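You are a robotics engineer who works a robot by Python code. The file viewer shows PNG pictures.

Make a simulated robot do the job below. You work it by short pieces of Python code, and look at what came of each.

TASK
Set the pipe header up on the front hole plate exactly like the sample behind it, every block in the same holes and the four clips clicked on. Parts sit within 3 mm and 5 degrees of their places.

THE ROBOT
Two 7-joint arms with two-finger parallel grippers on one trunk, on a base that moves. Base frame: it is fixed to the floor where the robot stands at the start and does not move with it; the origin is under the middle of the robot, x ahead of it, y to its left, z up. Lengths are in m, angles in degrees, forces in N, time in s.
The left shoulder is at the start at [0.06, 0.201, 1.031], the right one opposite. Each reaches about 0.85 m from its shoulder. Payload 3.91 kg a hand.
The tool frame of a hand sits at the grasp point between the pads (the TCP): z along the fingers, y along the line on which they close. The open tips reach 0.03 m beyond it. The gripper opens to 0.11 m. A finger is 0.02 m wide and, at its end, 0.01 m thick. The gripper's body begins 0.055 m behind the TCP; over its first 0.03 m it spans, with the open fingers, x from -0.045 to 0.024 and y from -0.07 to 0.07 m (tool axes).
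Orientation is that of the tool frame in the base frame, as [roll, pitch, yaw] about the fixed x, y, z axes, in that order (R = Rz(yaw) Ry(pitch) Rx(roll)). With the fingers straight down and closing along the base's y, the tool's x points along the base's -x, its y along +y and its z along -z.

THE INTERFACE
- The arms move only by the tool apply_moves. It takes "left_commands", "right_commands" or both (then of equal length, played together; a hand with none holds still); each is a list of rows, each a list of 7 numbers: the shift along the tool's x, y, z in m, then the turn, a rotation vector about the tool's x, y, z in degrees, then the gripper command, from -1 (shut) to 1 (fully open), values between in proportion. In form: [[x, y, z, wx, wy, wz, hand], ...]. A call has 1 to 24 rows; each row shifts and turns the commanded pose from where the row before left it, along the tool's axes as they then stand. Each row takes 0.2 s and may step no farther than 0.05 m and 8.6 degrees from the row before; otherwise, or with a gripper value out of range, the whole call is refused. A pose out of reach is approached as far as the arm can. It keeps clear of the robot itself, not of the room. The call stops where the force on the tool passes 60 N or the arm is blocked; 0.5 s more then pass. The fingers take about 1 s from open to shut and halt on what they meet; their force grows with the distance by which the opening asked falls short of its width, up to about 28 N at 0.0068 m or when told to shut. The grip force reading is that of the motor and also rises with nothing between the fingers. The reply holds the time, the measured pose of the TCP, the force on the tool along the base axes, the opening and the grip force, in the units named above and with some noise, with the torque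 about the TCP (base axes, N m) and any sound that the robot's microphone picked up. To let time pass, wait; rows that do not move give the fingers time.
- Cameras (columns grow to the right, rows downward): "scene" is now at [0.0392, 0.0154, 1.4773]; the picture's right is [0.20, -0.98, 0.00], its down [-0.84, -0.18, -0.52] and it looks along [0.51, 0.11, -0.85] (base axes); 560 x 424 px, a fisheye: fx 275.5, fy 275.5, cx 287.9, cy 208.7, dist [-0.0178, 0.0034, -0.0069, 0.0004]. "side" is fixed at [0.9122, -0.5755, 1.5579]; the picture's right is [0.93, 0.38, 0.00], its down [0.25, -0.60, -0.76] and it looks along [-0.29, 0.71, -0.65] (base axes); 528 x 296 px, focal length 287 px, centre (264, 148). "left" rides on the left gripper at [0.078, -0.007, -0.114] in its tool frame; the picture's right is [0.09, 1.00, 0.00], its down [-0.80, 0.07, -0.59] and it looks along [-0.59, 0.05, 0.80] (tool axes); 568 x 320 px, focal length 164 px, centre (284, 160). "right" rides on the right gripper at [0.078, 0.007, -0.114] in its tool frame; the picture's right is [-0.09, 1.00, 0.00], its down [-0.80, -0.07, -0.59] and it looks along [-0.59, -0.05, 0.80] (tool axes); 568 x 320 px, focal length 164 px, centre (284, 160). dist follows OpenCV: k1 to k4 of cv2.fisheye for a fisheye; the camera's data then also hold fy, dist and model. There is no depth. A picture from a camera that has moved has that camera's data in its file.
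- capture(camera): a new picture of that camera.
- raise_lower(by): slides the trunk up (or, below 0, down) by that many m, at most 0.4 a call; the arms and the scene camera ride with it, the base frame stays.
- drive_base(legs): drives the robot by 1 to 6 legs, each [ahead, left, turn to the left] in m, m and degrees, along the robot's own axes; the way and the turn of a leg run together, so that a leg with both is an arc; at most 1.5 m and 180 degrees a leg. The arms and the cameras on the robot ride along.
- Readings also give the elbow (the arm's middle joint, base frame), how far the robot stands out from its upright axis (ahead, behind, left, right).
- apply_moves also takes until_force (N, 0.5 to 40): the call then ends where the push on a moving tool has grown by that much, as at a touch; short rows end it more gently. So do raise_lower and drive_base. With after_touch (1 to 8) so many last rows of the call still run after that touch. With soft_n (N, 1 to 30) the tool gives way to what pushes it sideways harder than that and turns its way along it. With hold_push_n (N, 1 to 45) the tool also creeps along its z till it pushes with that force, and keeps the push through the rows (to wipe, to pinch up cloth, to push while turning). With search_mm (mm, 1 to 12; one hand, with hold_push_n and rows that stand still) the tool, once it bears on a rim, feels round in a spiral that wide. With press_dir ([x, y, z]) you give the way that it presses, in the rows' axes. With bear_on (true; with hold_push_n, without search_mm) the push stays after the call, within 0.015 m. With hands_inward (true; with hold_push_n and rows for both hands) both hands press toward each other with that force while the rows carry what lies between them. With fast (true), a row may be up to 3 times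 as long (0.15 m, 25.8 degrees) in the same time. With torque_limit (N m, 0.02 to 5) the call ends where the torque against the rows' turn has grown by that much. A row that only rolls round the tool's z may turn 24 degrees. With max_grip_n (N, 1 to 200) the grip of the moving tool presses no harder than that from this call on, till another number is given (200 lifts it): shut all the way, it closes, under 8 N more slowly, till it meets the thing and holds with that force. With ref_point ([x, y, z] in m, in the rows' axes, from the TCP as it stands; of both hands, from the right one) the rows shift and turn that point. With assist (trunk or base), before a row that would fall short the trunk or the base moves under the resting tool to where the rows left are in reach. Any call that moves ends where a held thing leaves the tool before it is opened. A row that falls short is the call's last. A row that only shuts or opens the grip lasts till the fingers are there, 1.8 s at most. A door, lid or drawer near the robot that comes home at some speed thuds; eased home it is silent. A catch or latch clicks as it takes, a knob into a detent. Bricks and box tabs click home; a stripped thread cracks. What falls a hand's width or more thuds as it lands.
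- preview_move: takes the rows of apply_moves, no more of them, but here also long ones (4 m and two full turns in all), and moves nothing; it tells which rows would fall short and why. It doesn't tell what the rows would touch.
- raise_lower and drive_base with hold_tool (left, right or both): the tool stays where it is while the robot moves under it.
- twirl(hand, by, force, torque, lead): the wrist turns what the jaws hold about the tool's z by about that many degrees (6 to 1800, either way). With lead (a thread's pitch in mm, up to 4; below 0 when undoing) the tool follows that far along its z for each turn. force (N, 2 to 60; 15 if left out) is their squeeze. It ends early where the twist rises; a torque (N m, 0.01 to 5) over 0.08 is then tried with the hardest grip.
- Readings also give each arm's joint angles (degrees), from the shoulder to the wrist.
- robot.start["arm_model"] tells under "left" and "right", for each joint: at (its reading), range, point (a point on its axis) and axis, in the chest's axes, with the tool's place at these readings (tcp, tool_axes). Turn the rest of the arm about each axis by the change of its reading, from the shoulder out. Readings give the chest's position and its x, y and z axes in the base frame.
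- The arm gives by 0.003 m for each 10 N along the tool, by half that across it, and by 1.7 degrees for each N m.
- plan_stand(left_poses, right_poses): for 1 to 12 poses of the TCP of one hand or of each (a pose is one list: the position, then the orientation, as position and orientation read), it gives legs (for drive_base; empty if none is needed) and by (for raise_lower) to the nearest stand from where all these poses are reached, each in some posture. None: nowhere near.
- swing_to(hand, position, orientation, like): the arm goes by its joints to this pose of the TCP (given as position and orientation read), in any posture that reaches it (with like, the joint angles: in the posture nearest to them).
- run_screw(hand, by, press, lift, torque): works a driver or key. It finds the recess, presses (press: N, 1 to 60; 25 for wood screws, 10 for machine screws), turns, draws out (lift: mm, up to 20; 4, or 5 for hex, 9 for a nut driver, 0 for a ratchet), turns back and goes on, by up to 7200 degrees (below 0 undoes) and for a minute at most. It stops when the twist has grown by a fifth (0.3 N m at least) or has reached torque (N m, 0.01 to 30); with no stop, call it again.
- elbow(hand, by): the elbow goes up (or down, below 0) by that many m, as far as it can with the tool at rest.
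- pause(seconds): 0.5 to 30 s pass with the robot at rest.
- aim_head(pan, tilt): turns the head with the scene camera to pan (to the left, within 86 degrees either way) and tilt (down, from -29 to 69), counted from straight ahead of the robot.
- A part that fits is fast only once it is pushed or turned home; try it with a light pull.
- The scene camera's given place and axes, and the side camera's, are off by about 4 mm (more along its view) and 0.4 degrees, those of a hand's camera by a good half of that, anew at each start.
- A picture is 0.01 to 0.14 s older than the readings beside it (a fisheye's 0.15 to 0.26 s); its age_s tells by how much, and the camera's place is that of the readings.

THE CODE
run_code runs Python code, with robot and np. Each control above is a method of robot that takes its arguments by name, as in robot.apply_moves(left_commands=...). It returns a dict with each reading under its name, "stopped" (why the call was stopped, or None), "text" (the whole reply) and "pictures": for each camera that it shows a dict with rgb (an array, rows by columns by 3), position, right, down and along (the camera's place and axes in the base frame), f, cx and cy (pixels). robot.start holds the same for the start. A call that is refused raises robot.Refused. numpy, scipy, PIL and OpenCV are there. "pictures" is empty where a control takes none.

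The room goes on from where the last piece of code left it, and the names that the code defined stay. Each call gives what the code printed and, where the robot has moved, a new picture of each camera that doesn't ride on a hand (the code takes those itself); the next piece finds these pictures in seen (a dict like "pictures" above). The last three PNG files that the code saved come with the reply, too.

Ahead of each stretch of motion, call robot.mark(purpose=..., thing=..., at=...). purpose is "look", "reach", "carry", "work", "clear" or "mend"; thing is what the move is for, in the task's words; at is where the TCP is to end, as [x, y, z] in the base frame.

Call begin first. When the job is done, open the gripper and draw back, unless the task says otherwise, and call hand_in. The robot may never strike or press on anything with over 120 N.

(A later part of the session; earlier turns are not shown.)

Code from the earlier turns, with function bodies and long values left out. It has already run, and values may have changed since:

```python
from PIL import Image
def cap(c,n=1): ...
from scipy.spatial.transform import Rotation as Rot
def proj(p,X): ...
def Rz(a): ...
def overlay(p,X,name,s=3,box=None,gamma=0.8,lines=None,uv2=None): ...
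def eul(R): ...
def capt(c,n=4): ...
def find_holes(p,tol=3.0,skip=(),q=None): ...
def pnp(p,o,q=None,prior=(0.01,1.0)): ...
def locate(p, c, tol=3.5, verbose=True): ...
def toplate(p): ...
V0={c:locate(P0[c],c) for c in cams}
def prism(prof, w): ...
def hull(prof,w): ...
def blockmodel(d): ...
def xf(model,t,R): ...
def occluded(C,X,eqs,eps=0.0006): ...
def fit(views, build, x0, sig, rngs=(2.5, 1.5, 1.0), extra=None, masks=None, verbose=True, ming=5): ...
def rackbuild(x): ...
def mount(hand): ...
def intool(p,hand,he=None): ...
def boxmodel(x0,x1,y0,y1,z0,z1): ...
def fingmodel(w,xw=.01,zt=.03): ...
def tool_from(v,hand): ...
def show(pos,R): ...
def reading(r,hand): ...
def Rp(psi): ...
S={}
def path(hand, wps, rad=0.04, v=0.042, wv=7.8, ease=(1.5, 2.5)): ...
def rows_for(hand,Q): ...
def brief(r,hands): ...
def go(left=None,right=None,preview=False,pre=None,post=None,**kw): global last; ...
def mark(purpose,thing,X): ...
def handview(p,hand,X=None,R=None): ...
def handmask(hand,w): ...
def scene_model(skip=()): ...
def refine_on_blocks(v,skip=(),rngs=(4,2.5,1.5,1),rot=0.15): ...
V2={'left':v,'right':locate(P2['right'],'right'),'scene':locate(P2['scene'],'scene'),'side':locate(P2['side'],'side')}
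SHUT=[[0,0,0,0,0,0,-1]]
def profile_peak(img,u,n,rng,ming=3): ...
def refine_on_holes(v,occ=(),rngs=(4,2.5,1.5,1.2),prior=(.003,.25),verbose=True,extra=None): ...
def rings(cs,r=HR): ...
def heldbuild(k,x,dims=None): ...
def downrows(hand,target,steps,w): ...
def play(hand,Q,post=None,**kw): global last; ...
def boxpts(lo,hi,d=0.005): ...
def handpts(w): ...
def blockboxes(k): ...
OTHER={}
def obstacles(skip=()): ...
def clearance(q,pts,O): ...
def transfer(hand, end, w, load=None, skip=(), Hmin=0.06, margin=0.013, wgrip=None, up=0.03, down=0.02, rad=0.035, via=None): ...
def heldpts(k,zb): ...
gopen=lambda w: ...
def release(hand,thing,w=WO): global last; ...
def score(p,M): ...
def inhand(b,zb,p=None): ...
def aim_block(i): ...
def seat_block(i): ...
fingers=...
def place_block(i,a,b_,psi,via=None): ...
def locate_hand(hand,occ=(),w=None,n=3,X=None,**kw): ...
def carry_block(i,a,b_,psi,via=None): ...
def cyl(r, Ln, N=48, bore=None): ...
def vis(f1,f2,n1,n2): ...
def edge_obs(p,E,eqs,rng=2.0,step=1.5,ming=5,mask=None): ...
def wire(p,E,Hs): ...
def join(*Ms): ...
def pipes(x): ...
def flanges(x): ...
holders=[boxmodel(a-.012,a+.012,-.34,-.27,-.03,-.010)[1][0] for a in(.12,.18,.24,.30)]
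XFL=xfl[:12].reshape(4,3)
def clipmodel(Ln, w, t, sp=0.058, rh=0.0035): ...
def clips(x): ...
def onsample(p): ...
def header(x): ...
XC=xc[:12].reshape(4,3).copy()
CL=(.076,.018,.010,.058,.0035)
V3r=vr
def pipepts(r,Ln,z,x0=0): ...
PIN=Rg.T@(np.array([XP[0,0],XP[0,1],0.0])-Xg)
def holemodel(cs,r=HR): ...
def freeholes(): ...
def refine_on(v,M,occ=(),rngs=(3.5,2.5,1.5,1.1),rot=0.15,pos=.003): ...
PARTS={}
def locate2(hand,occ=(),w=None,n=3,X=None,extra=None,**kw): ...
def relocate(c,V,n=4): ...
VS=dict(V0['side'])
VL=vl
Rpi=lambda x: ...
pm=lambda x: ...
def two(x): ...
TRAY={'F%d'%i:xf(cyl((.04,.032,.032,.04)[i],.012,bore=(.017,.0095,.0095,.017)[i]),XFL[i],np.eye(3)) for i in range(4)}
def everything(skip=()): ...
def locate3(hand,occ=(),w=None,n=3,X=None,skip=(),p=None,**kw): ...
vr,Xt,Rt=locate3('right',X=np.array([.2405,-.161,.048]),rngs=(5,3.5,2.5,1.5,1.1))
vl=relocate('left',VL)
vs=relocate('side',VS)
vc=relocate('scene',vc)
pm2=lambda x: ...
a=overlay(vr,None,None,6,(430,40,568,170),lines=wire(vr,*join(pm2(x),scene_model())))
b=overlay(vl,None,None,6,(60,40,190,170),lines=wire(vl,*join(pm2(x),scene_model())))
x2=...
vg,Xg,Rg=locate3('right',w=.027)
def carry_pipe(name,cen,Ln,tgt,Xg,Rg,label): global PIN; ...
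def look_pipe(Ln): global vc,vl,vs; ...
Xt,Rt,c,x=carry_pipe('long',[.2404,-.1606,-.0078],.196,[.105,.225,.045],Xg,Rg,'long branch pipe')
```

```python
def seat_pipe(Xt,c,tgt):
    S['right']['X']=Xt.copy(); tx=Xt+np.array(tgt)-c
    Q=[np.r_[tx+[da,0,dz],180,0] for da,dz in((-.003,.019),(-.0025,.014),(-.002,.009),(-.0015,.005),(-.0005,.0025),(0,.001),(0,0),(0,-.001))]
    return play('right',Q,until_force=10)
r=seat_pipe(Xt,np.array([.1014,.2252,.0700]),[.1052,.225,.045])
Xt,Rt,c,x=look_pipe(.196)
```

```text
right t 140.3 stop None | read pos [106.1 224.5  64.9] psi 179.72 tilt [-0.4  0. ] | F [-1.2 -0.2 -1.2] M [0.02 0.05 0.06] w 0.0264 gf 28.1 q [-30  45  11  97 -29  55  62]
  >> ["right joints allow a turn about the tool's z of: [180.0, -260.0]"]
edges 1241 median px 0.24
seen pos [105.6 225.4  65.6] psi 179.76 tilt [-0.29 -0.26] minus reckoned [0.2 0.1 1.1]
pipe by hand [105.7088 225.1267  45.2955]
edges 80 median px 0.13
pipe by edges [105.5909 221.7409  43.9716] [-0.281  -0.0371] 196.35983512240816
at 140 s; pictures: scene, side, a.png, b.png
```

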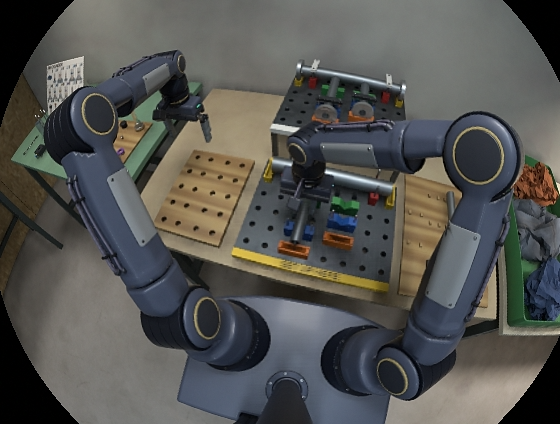

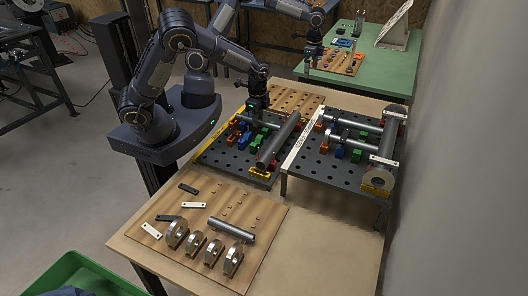

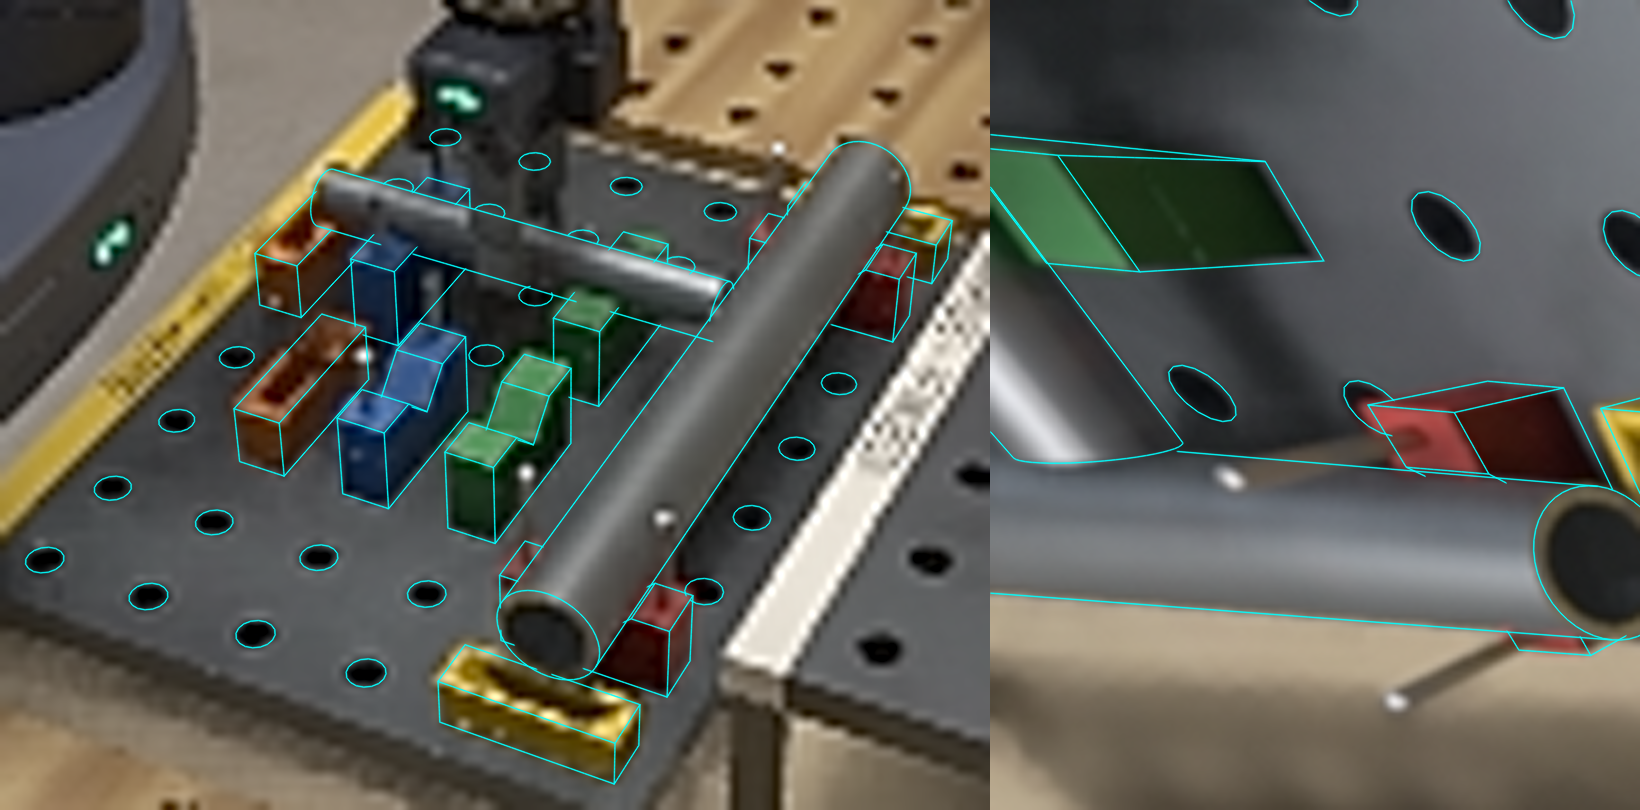

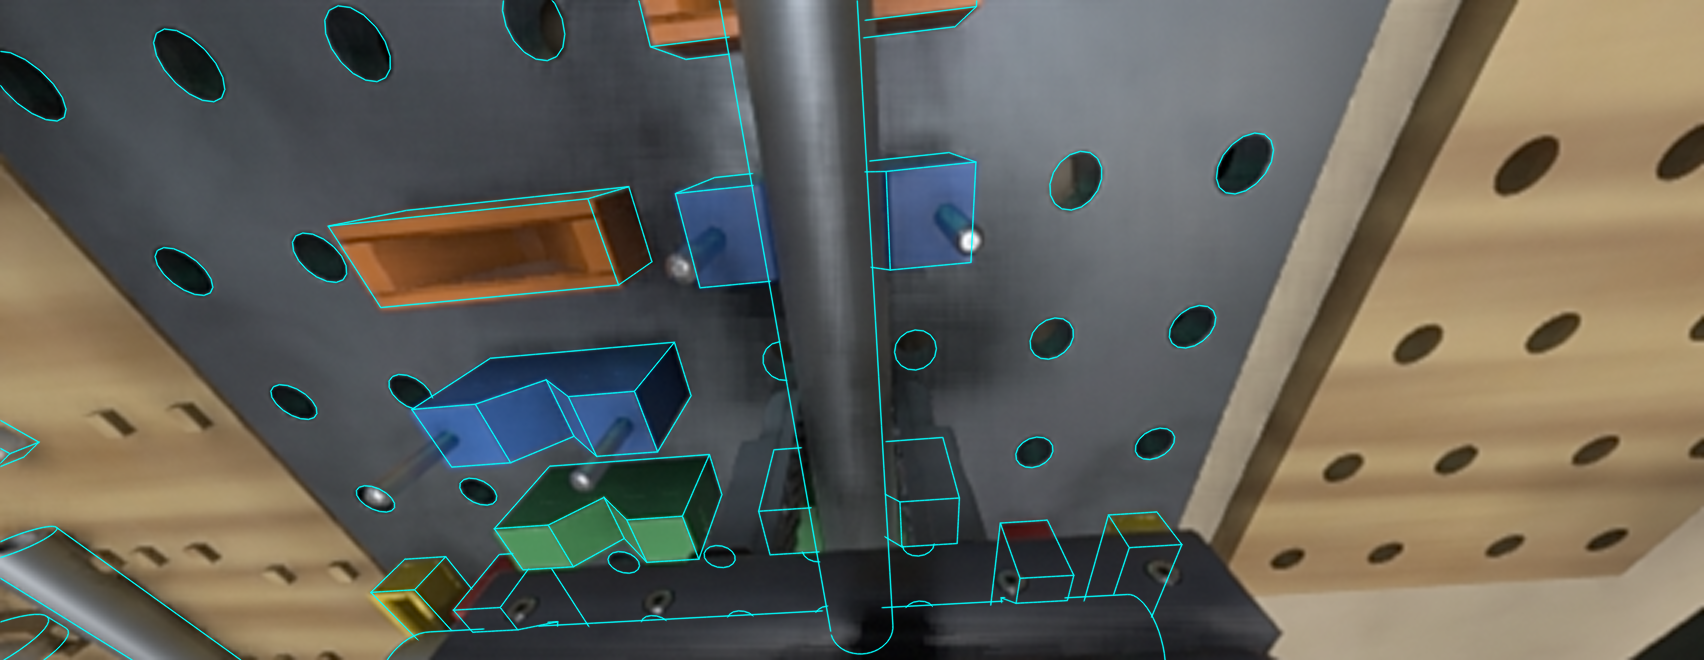

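```python
PARTS['long']=xf(cyl(.0134,.196),np.array([.1056,.225,.045]),np.eye(3)); OTHER['longP']=((.007,.2115,.031),(.204,.2385,.0585))
release('right','long branch pipe',0.042)
end=np.array([.235,-.219,.048,180])
wps=transfer('right',end,0.042,up=.025,down=.01)
mark('reach','short branch pipe',(.235,-.219,.014)); r=go(right=wps)
def xinit(hand='right'): return (reading(last,hand)[0]+[-.0005,.0005,.001]+2*S[hand]['X'])/3
vr,Xt,Rt=locate3('right',X=xinit(),rngs=(5,3.5,2.5,1.5,1.1))
overlay(vr,None,'c.png',3,(0,0,568,220),lines=wire(vr,*everything()))
if np.linalg.norm(Xt-S['right']['X'])<.004:
    S['right']['X']=Xt.copy()
    r=go(right=[(.235,-.219,.04,180,.042),(.235,-.219,.014,180,.042)],post=SHUT,v=.022)
    vg,Xg,Rg=locate3('right',w=.027)
    Xt,Rt,c,x=carry_pipe('short',[.2402,-.219,-.0078],.146,[.1302,.125,.045],Xg,Rg,'short branch pipe')
```

```text
arc height 0.12 tightest B9
right t 144.7 stop None | read pos [ 235.2 -221.4   46.3] psi 179.72 tilt [-0.4  0.1] | F [-0.1  0.2 -0.6] M [-0.01 -0.02 -0.01] w 0.0414 gf 0.0 q [ 23  36   3  81 -24  59  -5]
  >> ["right joints allow a turn about the tool's z of: [230.0, -180.0]"]
edges 547 median px 0.23
seen pos [ 234.3 -220.3   46.9] psi 179.93 tilt [-0.42 -0.12] minus reckoned [-0.7 -1.3 -1.1]
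right t 146.8 stop None | read pos [ 234.6 -219.6   13.7] psi 179.92 tilt [-0.1  0.2] | F [-0.1  1.3  1.4] M [ 0.05 -0.12  0.02] w 0.0267 gf 28.1 q [ 24  39   2  82 -25  54  -5]
  >> ["right joints allow a turn about the tool's z of: [230.0, -190.0]"]
edges 378 median px 0.2
seen pos [ 234.5 -219.    14.1] psi 179.93 tilt [-0.1  -0.34] minus reckoned [-0.5 -0.   0.1]
in hand [-5.7543  0.1732 21.8939]
arc height 0.135 tightest R8
right t 150.5 stop None | read pos [121.1 124.8  91.6] psi 179.92 tilt [-0.1  0.1] | F [ 0.5 -0.5 -2.3] M [0.01 0.02 0.  ] w 0.0267 gf 27.6 q [-17  33  12 105 -29  56  50]
  >> ["right joints allow a turn about the tool's z of: [200.0, -250.0]"]
edges 1522 median px 0.18
seen pos [121.4 125.1  92.1] psi 179.82 tilt [-0.48  0.02] minus reckoned [0.9 0.3 1.2]
pipe by hand [126.9342 125.3024  70.1301]
edges 70 median px 0.21
pipe by edges [125.5969 123.2119  68.5977] [0.3528 1.0374] 146.27001771792132
at 150 s; pictures: scene, side, c.png, a.png, b.png
```

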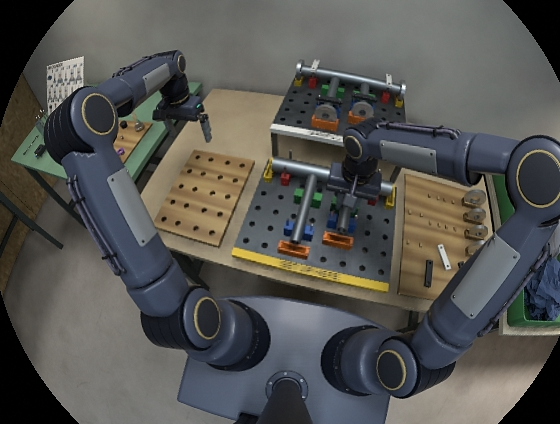

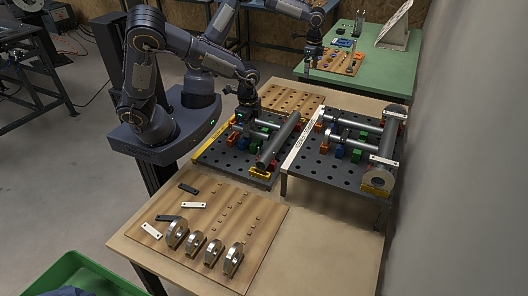

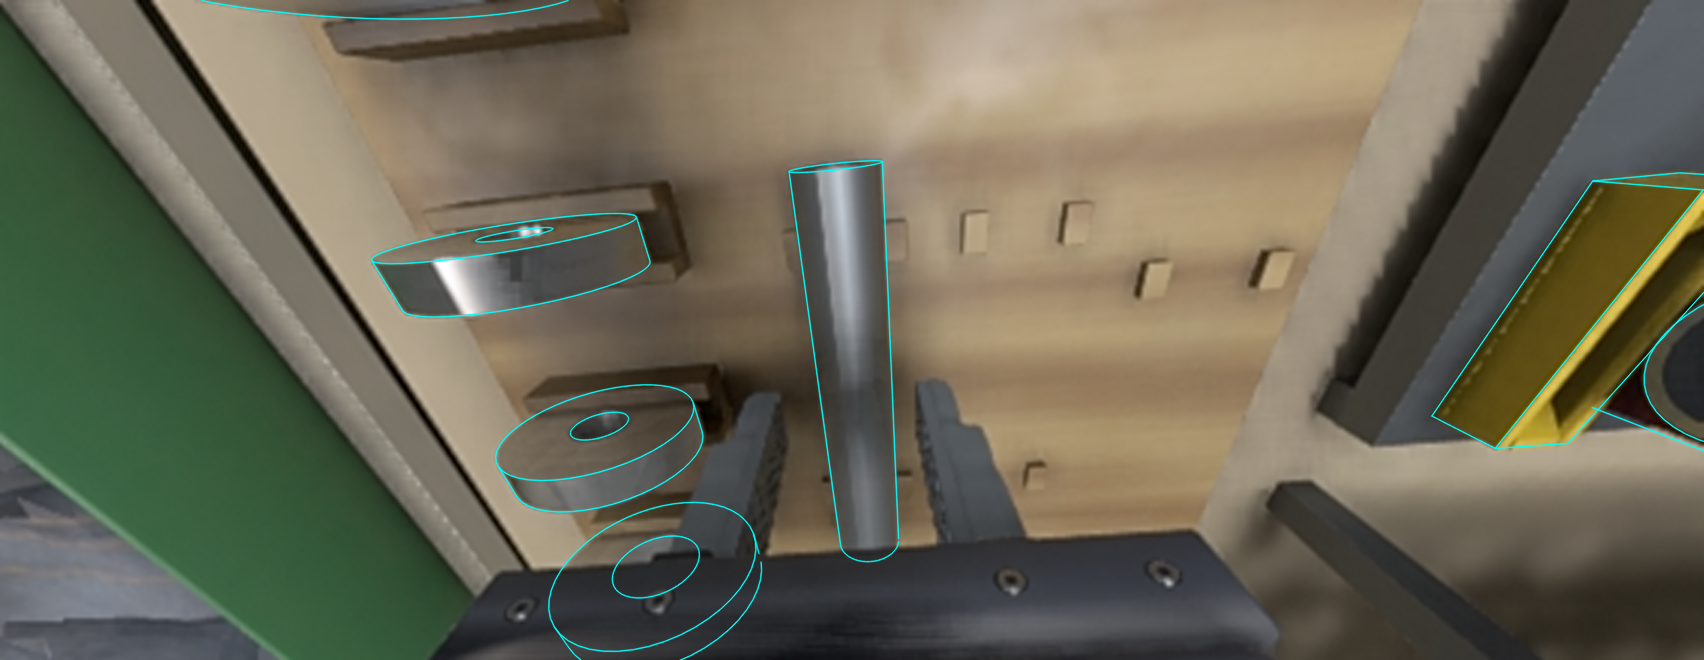

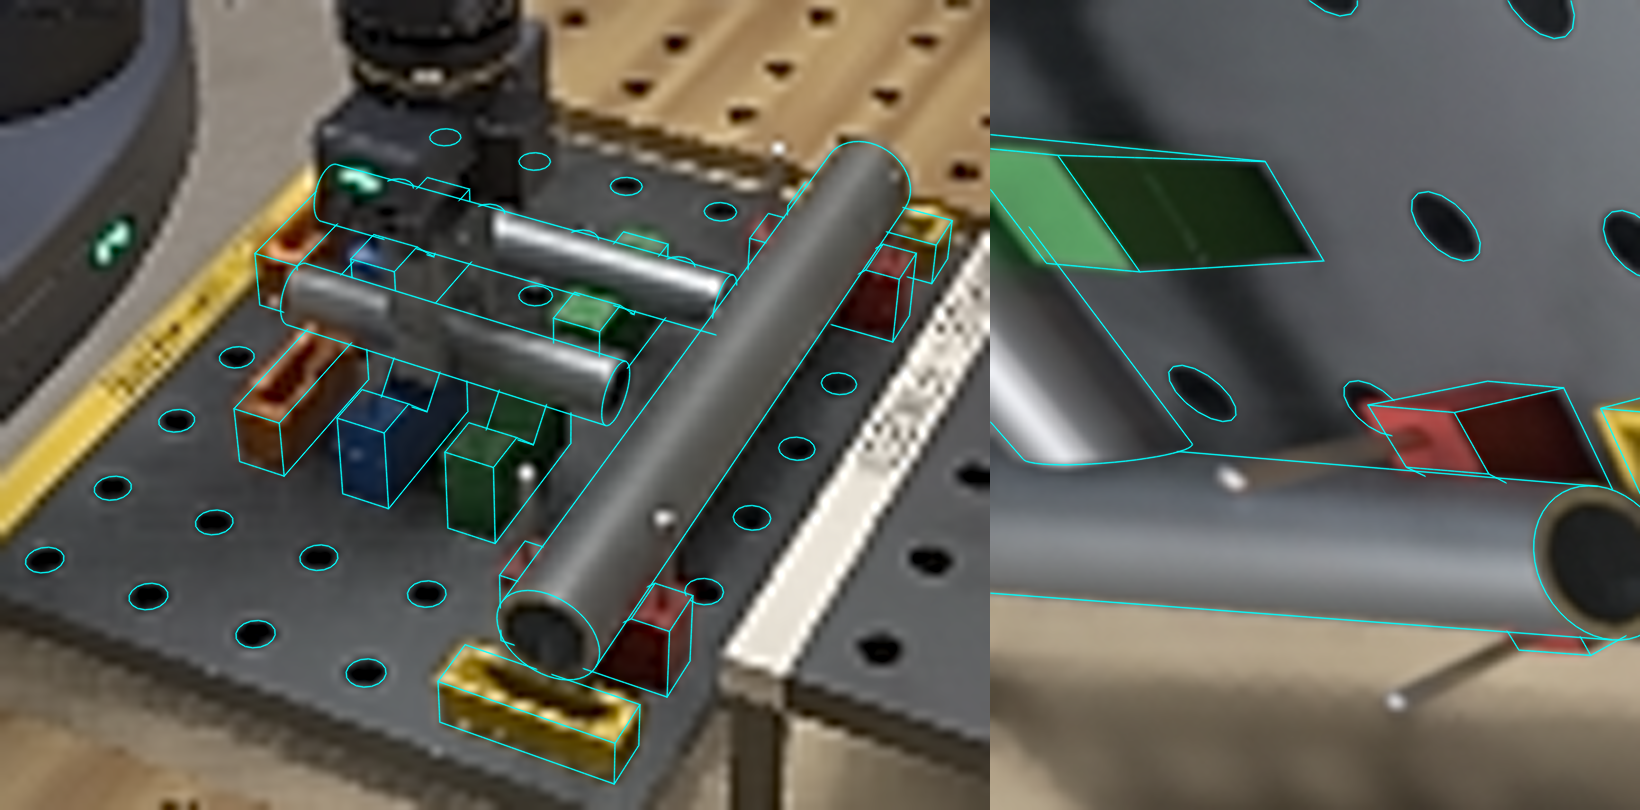

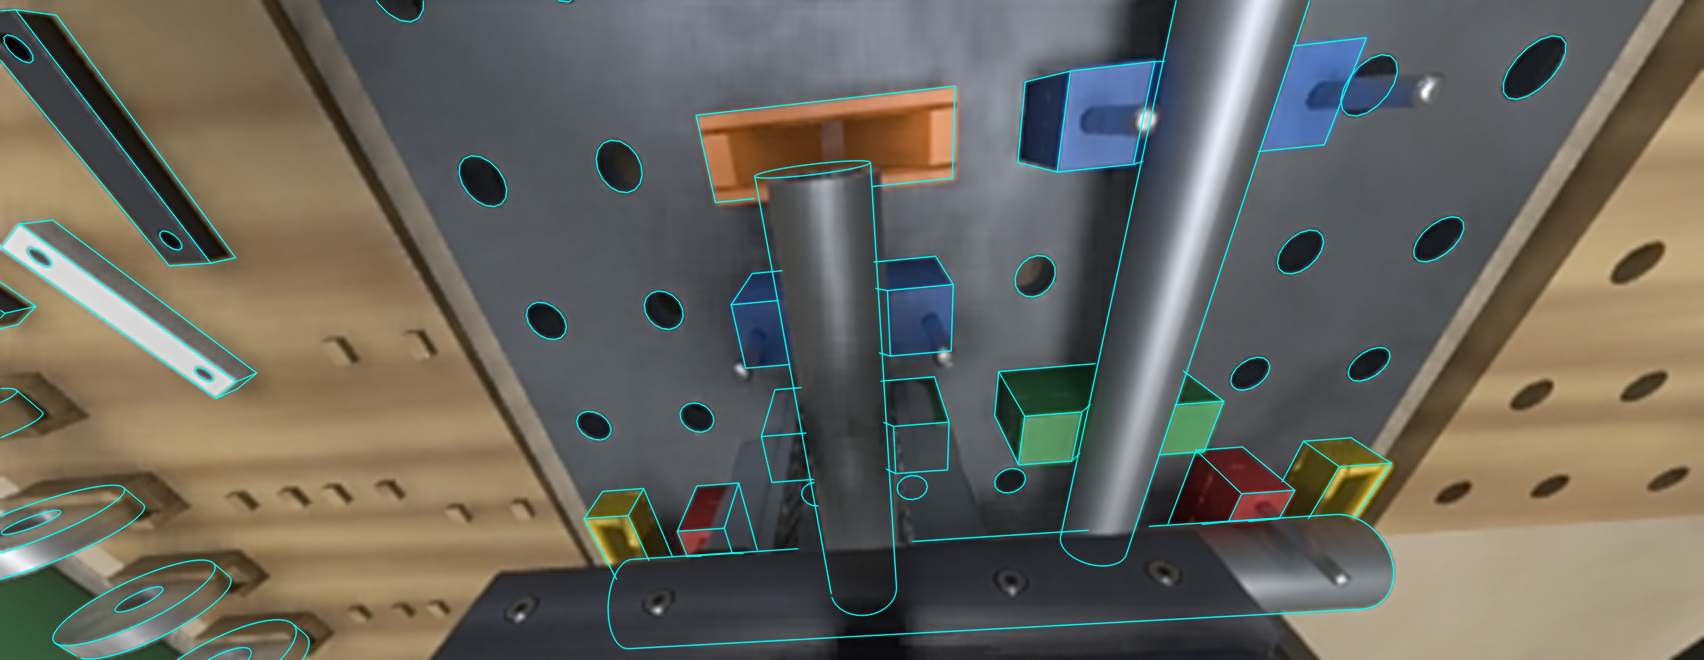

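```python
r=seat_pipe(Xt,np.array([.1267,.1252,.0700]),[.1303,.125,.045])
Xt,Rt,c,x=look_pipe(.146)
```

```text
right t 152.4 stop None | read pos [124.5 124.   66.4] psi 179.82 tilt [-0.1  0.1] | F [ 0.1 -1.9  0.6] M [-0.04 -0.01  0.08] w 0.0267 gf 28.2 q [-17  36  11 106 -31  53  51]
  >> ["right joints allow a turn about the tool's z of: [200.0, -250.0]"]
edges 1399 median px 0.2
seen pos [124.9 125.1  67.8] psi 179.91 tilt [-0.44  0.02] minus reckoned [-0.1  0.2  1.8]
pipe by hand [130.4646 125.2942  45.8953]
edges 43 median px 0.13
pipe by edges [130.2859 119.9195  44.4788] [ 0.7585 -0.2725] 146.4608745125393
at 152 s; pictures: scene, side, a.png, b.png
```

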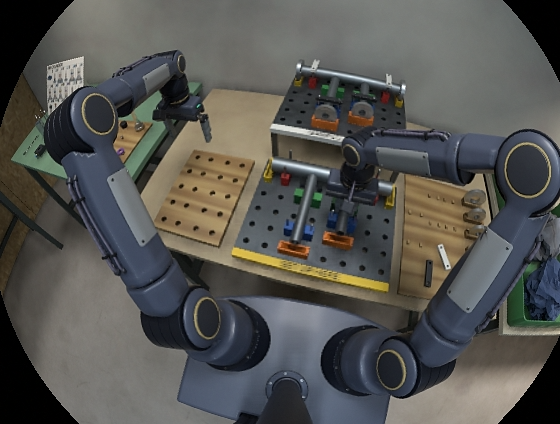

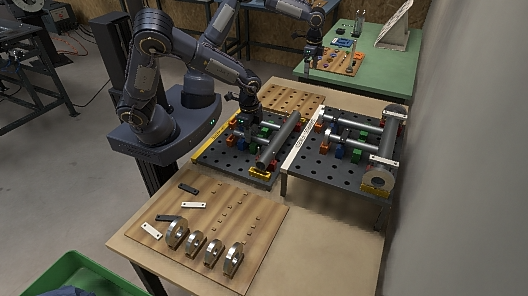

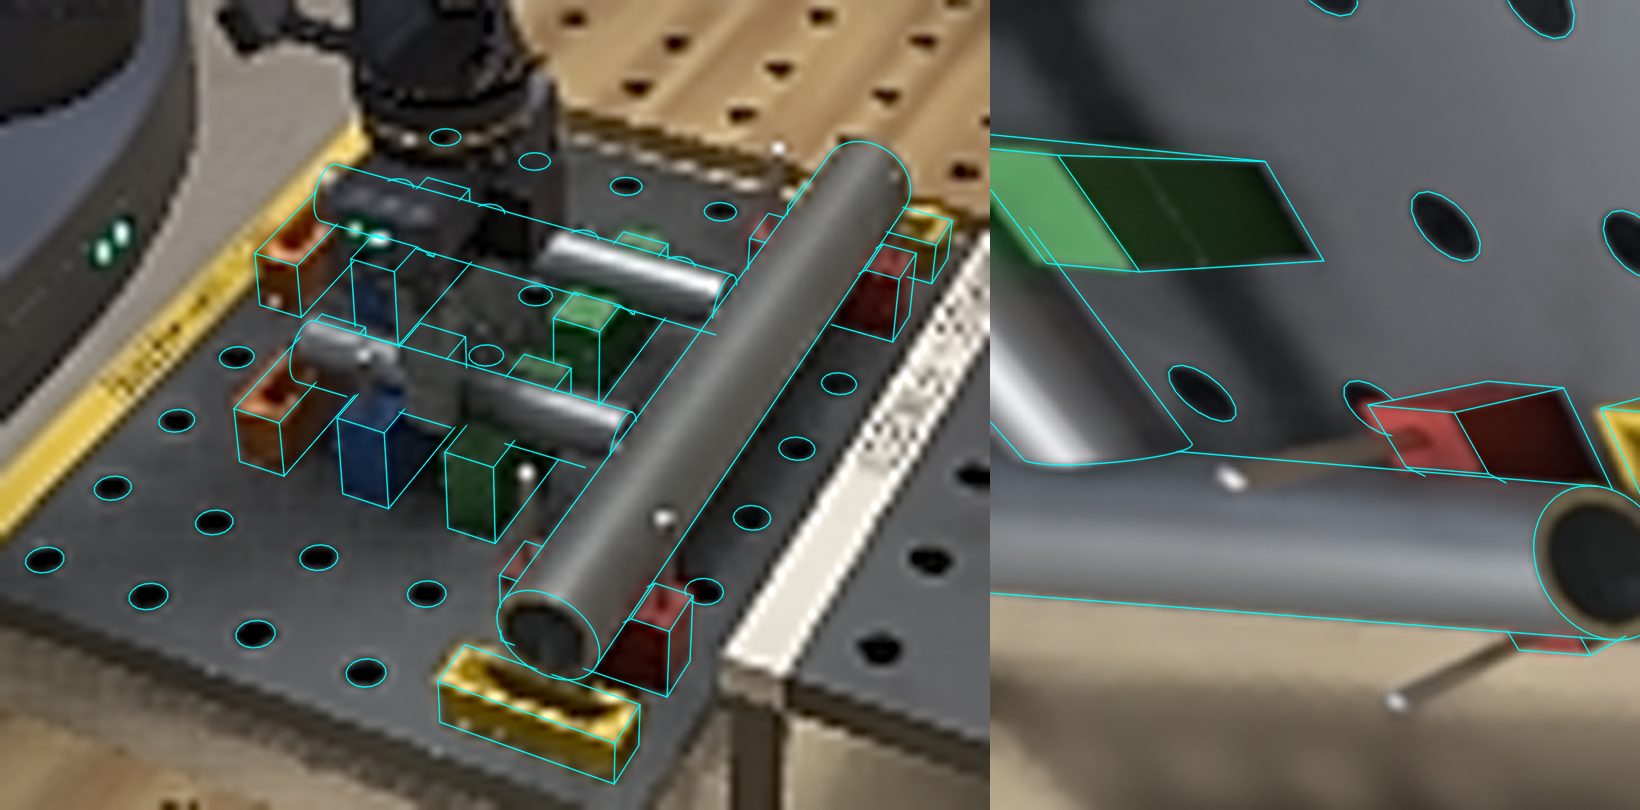

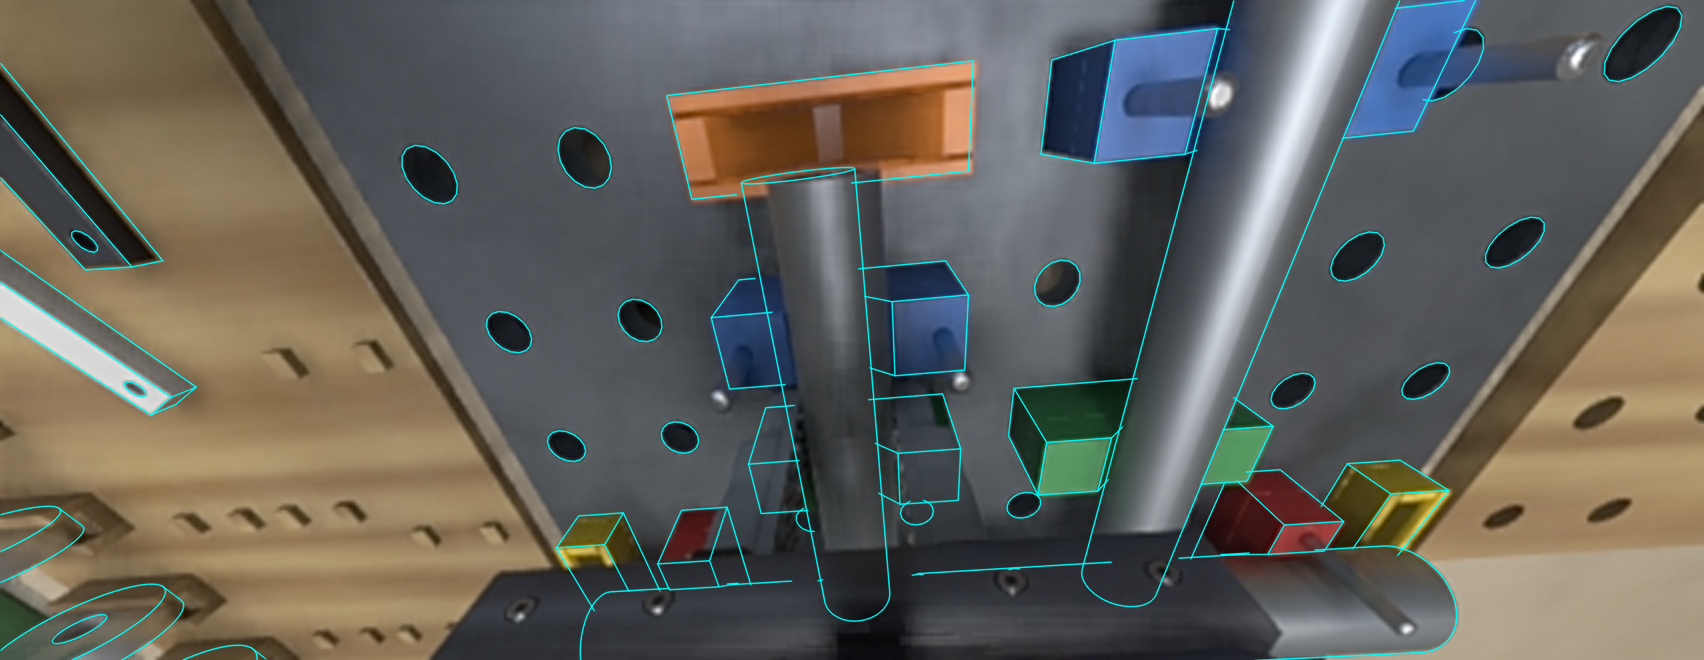

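```python
PARTS['short']=xf(cyl(.0134,.146),np.array([.1304,.125,.045]),np.eye(3)); OTHER['shortP']=((.057,.1115,.031),(.204,.1385,.0585))
RF=(.04,.032,.032,.04); BF=(.017,.0095,.0095,.017); WF=0.028
FN=['big flange','small flange','small flange','big flange']
def fetch_flange(i,via=None):
    global FIN
    c=XFL[i]; zg=c[2]+RF[i]-.014+.03
    wps=transfer('right',np.array([c[0],c[1],zg+.022,270]),WF,up=.025,down=.008,via=via)
    mark('reach',FN[i],(c[0],c[1],zg)); go(right=wps)
    vr,Xt,Rt=locate3('right',X=xinit(),rngs=(5,3.5,2.5,1.5,1.1),extra_=None) if False else locate3('right',X=xinit(),rngs=(5,3.5,2.5,1.5,1.1))
    im=overlay(vr,None,None,3,(0,0,568,200),lines=wire(vr,*everything()))
    return Xt,zg,im
def grip_flange(i,Xt,zg):
    global FIN,Xg,Rg
    c=XFL[i]; S['right']['X']=Xt.copy()
    go(right=[(c[0],c[1],zg+.014,270,WF),(c[0],c[1],zg,270,WF)],post=SHUT,v=.015,ease=(1,1.5))
    vg,Xg,Rg=locate3('right',w=.012); FIN=Rg.T@(c-Xg); print('in hand',FIN*1000)
    return overlay(vg,None,None,3,(0,0,568,200),lines=wire(vg,*everything()))
release('right','short branch pipe',0.040)
Xt,zg,im=fetch_flange(3); Image.fromarray(im).save('a.png')
```

```text
arc height 0.113 tightest B9
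right t 157.9 stop None | read pos [ 298.3 -303.4   95.7] psi 269.82 tilt [-0.1  0.4] | F [0.6 0.2 0.6] M [0.03 0.   0.  ] w 0.0282 gf 0.1 q [  34   47   21   48  -34   81 -103]
  >> ["right joints allow a turn about the tool's z of: [290.0, -70.0]"]
edges 828 median px 0.21
seen pos [ 298.6 -303.7   96.4] psi 269.68 tilt [-0.09  0.23] minus reckoned [-1.6  0.2 -0.8]
at 158 s; pictures: scene, side, a.png
```

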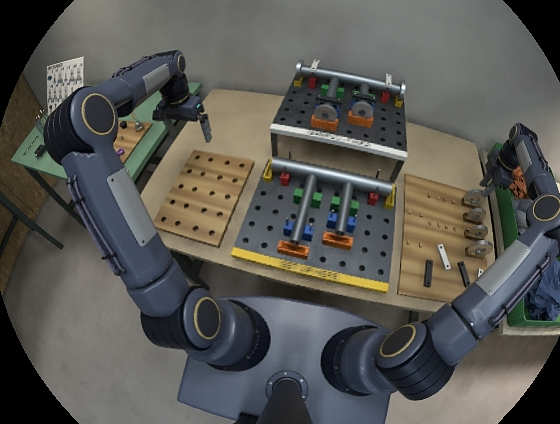

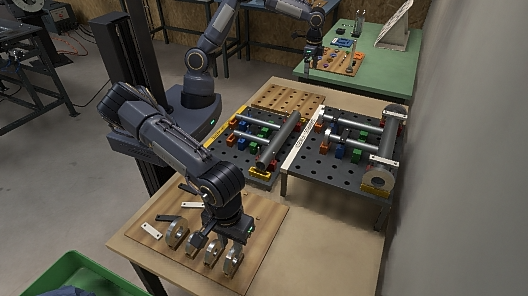

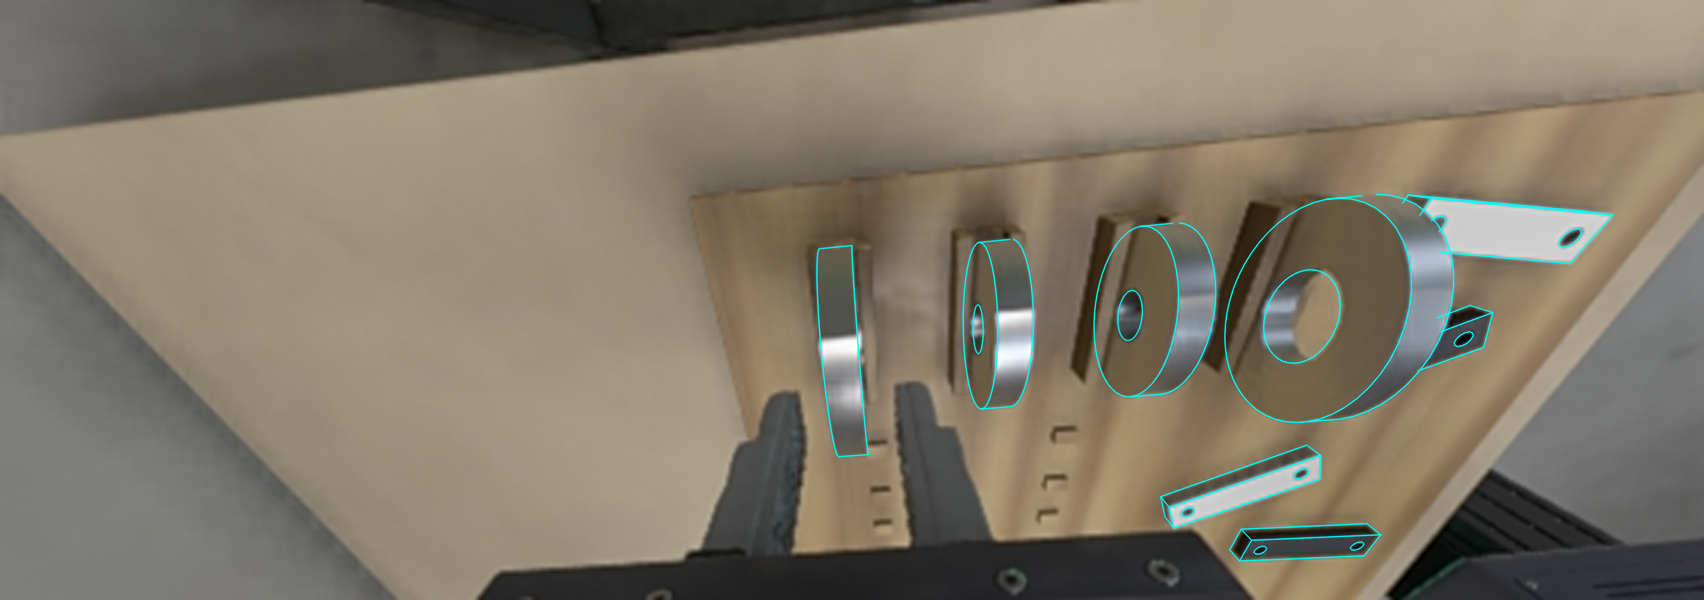

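```python
im=grip_flange(3,Xt,zg); Image.fromarray(im).save('a.png')
def discpts(R_,c):
    th=np.linspace(0,2*np.pi,48,endpoint=False)
    return np.array([[c[0]+f*R_*np.cos(t),c[1]+y,c[2]+f*R_*np.sin(t)] for t in th for f in(1,.8,.6,.4,.2) for y in(-.006,.006)])
S['right']['X']=Xg.copy(); OTHER.pop('F3'); TRAY.pop('F3')
tx=np.array([.225,.35,.046])-Rp(180)@FIN
wps=transfer('right',np.r_[tx+[0,.004,.026],180],0,load=discpts(.04,FIN),wgrip=.012,up=.02,down=.012,margin=.014,via=(.19,.0,215)); print(np.round(np.array([w[:4] for w in wps]),3))
go(right=wps,preview=True,v=.045);
```

```text
right t 159.6 stop None | read pos [ 301.7 -305.    73.7] psi 269.82 tilt [-0.2  0.4] | F [-1.  -0.7 -0.1] M [ 0.   -0.01  0.  ] w 0.0118 gf 28.0 q [  34   49   21   48  -34   79 -102]
  >> ["right joints allow a turn about the tool's z of: [290.0, -70.0]"]
edges 783 median px 0.23
seen pos [ 300.7 -304.7   74.6] psi 269.62 tilt [-0.19  0.27] minus reckoned [ 0.5 -0.9 -0.6]
in hand [-0.6035  0.3215 55.3767]
arc height 0.195 tightest mainP
[[  0.301  -0.305   0.195 270.   ]
 [  0.19    0.      0.195 215.   ]
 [  0.224   0.354   0.195 180.   ]
 [  0.224   0.354   0.127 180.   ]]
21 rows
every row is in reach
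at 160 s; pictures: scene, side, a.png
```

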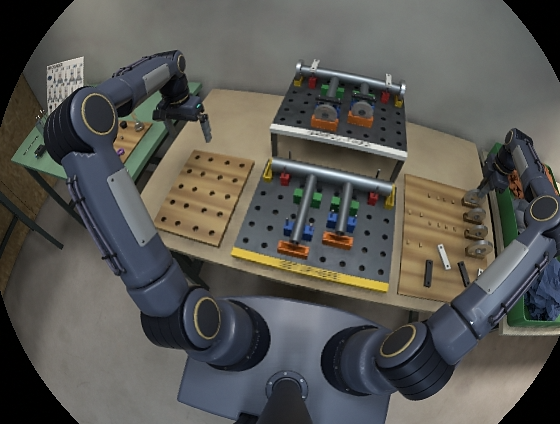

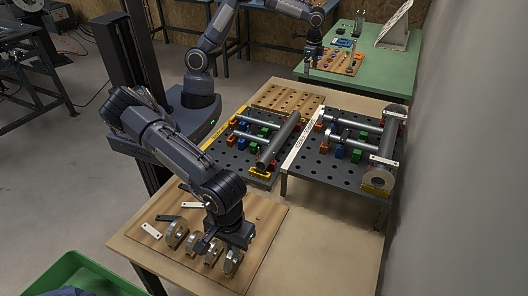

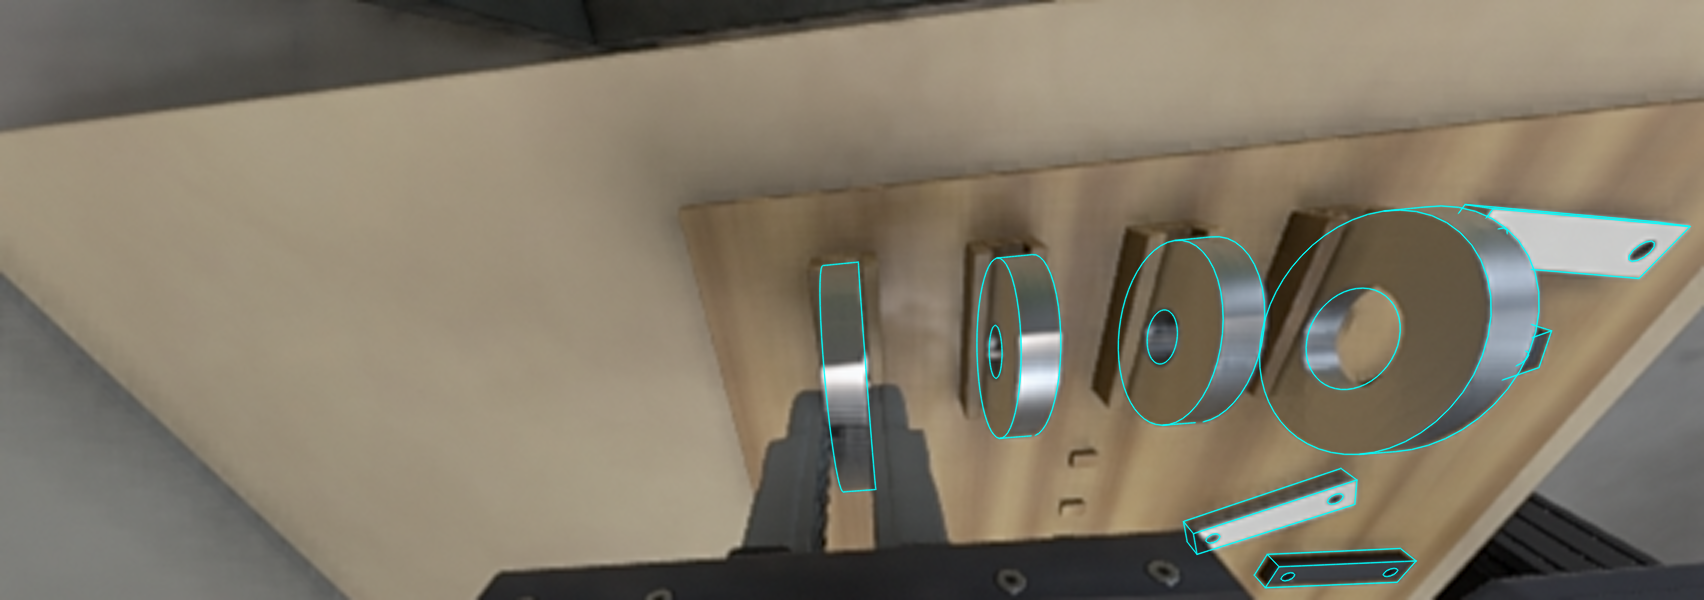

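```python
def look_flange(R_,psi):
    global vs,vc,vl
    X0=xinit(); Rf=Rz(90 if psi==180 else 0)
    Mf=xf(cyl(R_,.012),X0+S['right']['R']@FIN,Rf)
    vr,Xt,Rt=locate3('right',w=.012,occ=Mf[1],X=X0,rngs=(4.5,3,2,1.2)); c=Xt+Rt@FIN; print('flange by hand',c*1000)
    vs=relocate('side',VS); vl=relocate('left',VL)
    M=join(xf(cyl(R_,.012,bore=.017 if R_>.035 else .0095),c,Rt@Rz(90)),everything(),xf(fingers(.012),Xt,Rt))
    u=proj(vs,c)[0]; a=overlay(vs,None,None,12,(u[0]-30,u[1]-35,u[0]+30,u[1]+25),lines=wire(vs,*M))
    b=overlay(vl,None,None,4,(0,0,230,180),lines=wire(vl,*M))
    Image.fromarray(np.hstack([a[:720],b[:720]])).save('a.png')
    overlay(vr,None,'b.png',3,(0,0,568,200),lines=wire(vr,*M))
    return vr,Xt,Rt,c
mark('carry','big flange',tx)
x0=S['right']['X']
r=go(right=[(x0[0],x0[1],.197,270,0,.055),(.19,0,.197,215,0,.1),(tx[0],.363,.197,180,0,.03),(tx[0],.354,.127,180,0)],v=.043)
vr,Xt,Rt,c=look_flange(.04,180)
```

```text
right t 165.2 stop None | read pos [226.5 353.9 128. ] psi 180.02 tilt [-0.1 -0. ] | F [ 0.6  0.2 -4. ] M [-0.02  0.02  0.01] w 0.0118 gf 28.2 q [-36  71  13  38 -27  87  50]
  >> ["right joints allow a turn about the tool's z of: [130.0, -230.0]"]
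edges 920 median px 0.24
seen pos [226.2 354.8 127.1] psi 180.01 tilt [-0.24 -0.25] minus reckoned [1.8 0.8 0.1]
flange by hand [226.5366 354.9314  71.753 ]
at 165 s; pictures: scene, side, a.png, b.png
```

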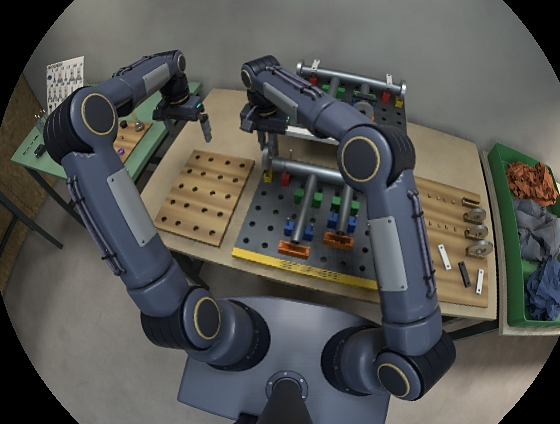

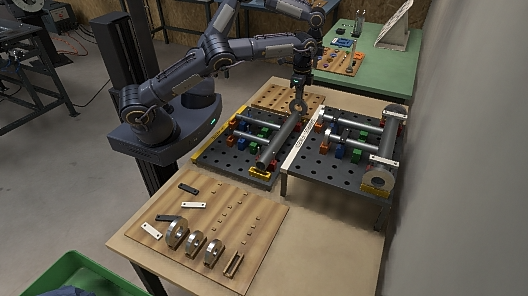

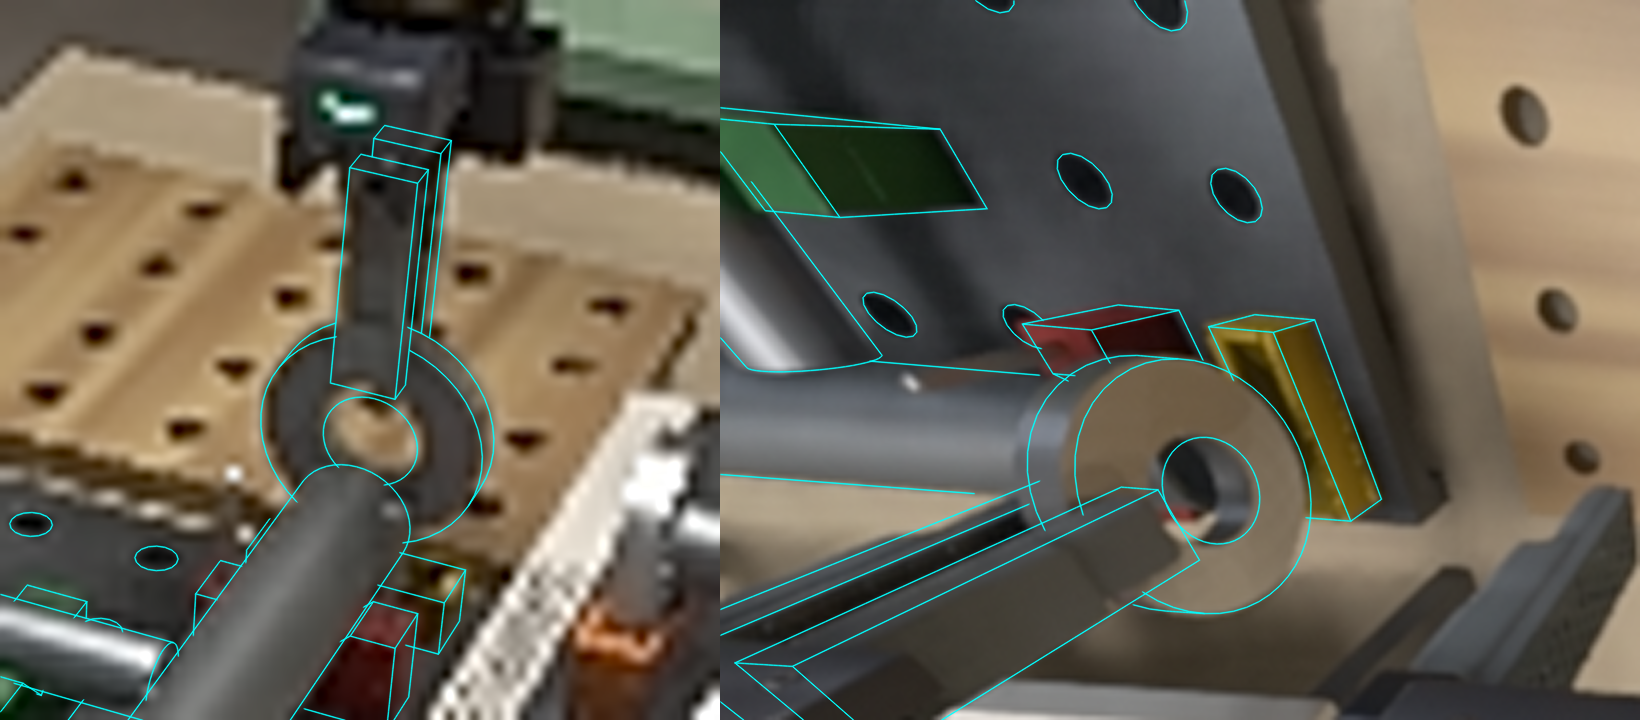

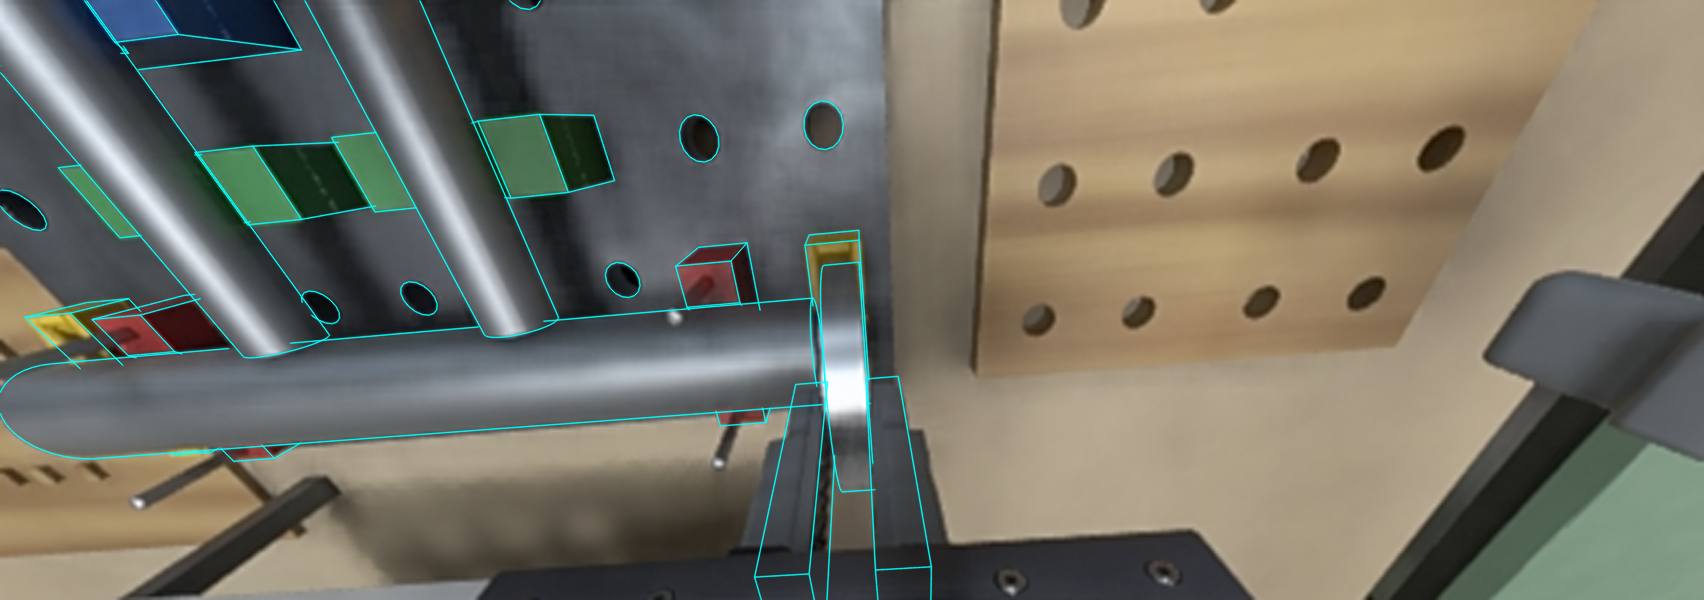

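```python
VL=refine_on(vl,join(everything(),xf(cyl(.04,.012,bore=.017),c,Rt@Rz(90))),xf(fingers(.012),Xt,Rt)[1],rngs=(3,2,1.2),rot=.3); print((VL['position']-vl['position'])*1000)
def seat_flange(Xt,c,tgt,psi):
    S['right']['X']=Xt.copy(); tx=Xt+np.array(tgt)-c; h=Xt[2]-tx[2]; d=Xt-tx; d[2]=0
    Q=[np.r_[tx+d*f+[0,0,dz],psi,0] for f,dz in((.3,h-.002),(0,h-.0045),(0,h-.008),(0,.013),(0,.009),(0,.005),(0,.002),(0,0),(0,-.001))]
    return play('right',Q,until_force=10)
r=seat_flange(Xt,c,[.225,.35,.0455],180)
vr,Xt,Rt,c=look_flange(.04,180)
```

```text
edges 529 median px 0.24
[ 3.7831  1.403  -3.0861]
right t 167.2 stop None | read pos [224.7 348.8 101.1] psi 180.02 tilt [-0.2 -0. ] | F [-0.5 -0.1 -3.8] M [-0.01 -0.01  0.  ] w 0.0118 gf 28.1 q [-35  70  12  43 -27  82  51]
  >> ["right joints allow a turn about the tool's z of: [130.0, -230.0]"]
edges 849 median px 0.21
seen pos [224.8 349.6 100.5] psi 180.04 tilt [-0.24 -0.21] minus reckoned [ 0.2 -0.3  0.6]
flange by hand [225.1926 349.6932  45.0985]
at 167 s; pictures: scene, side, a.png, b.png
```

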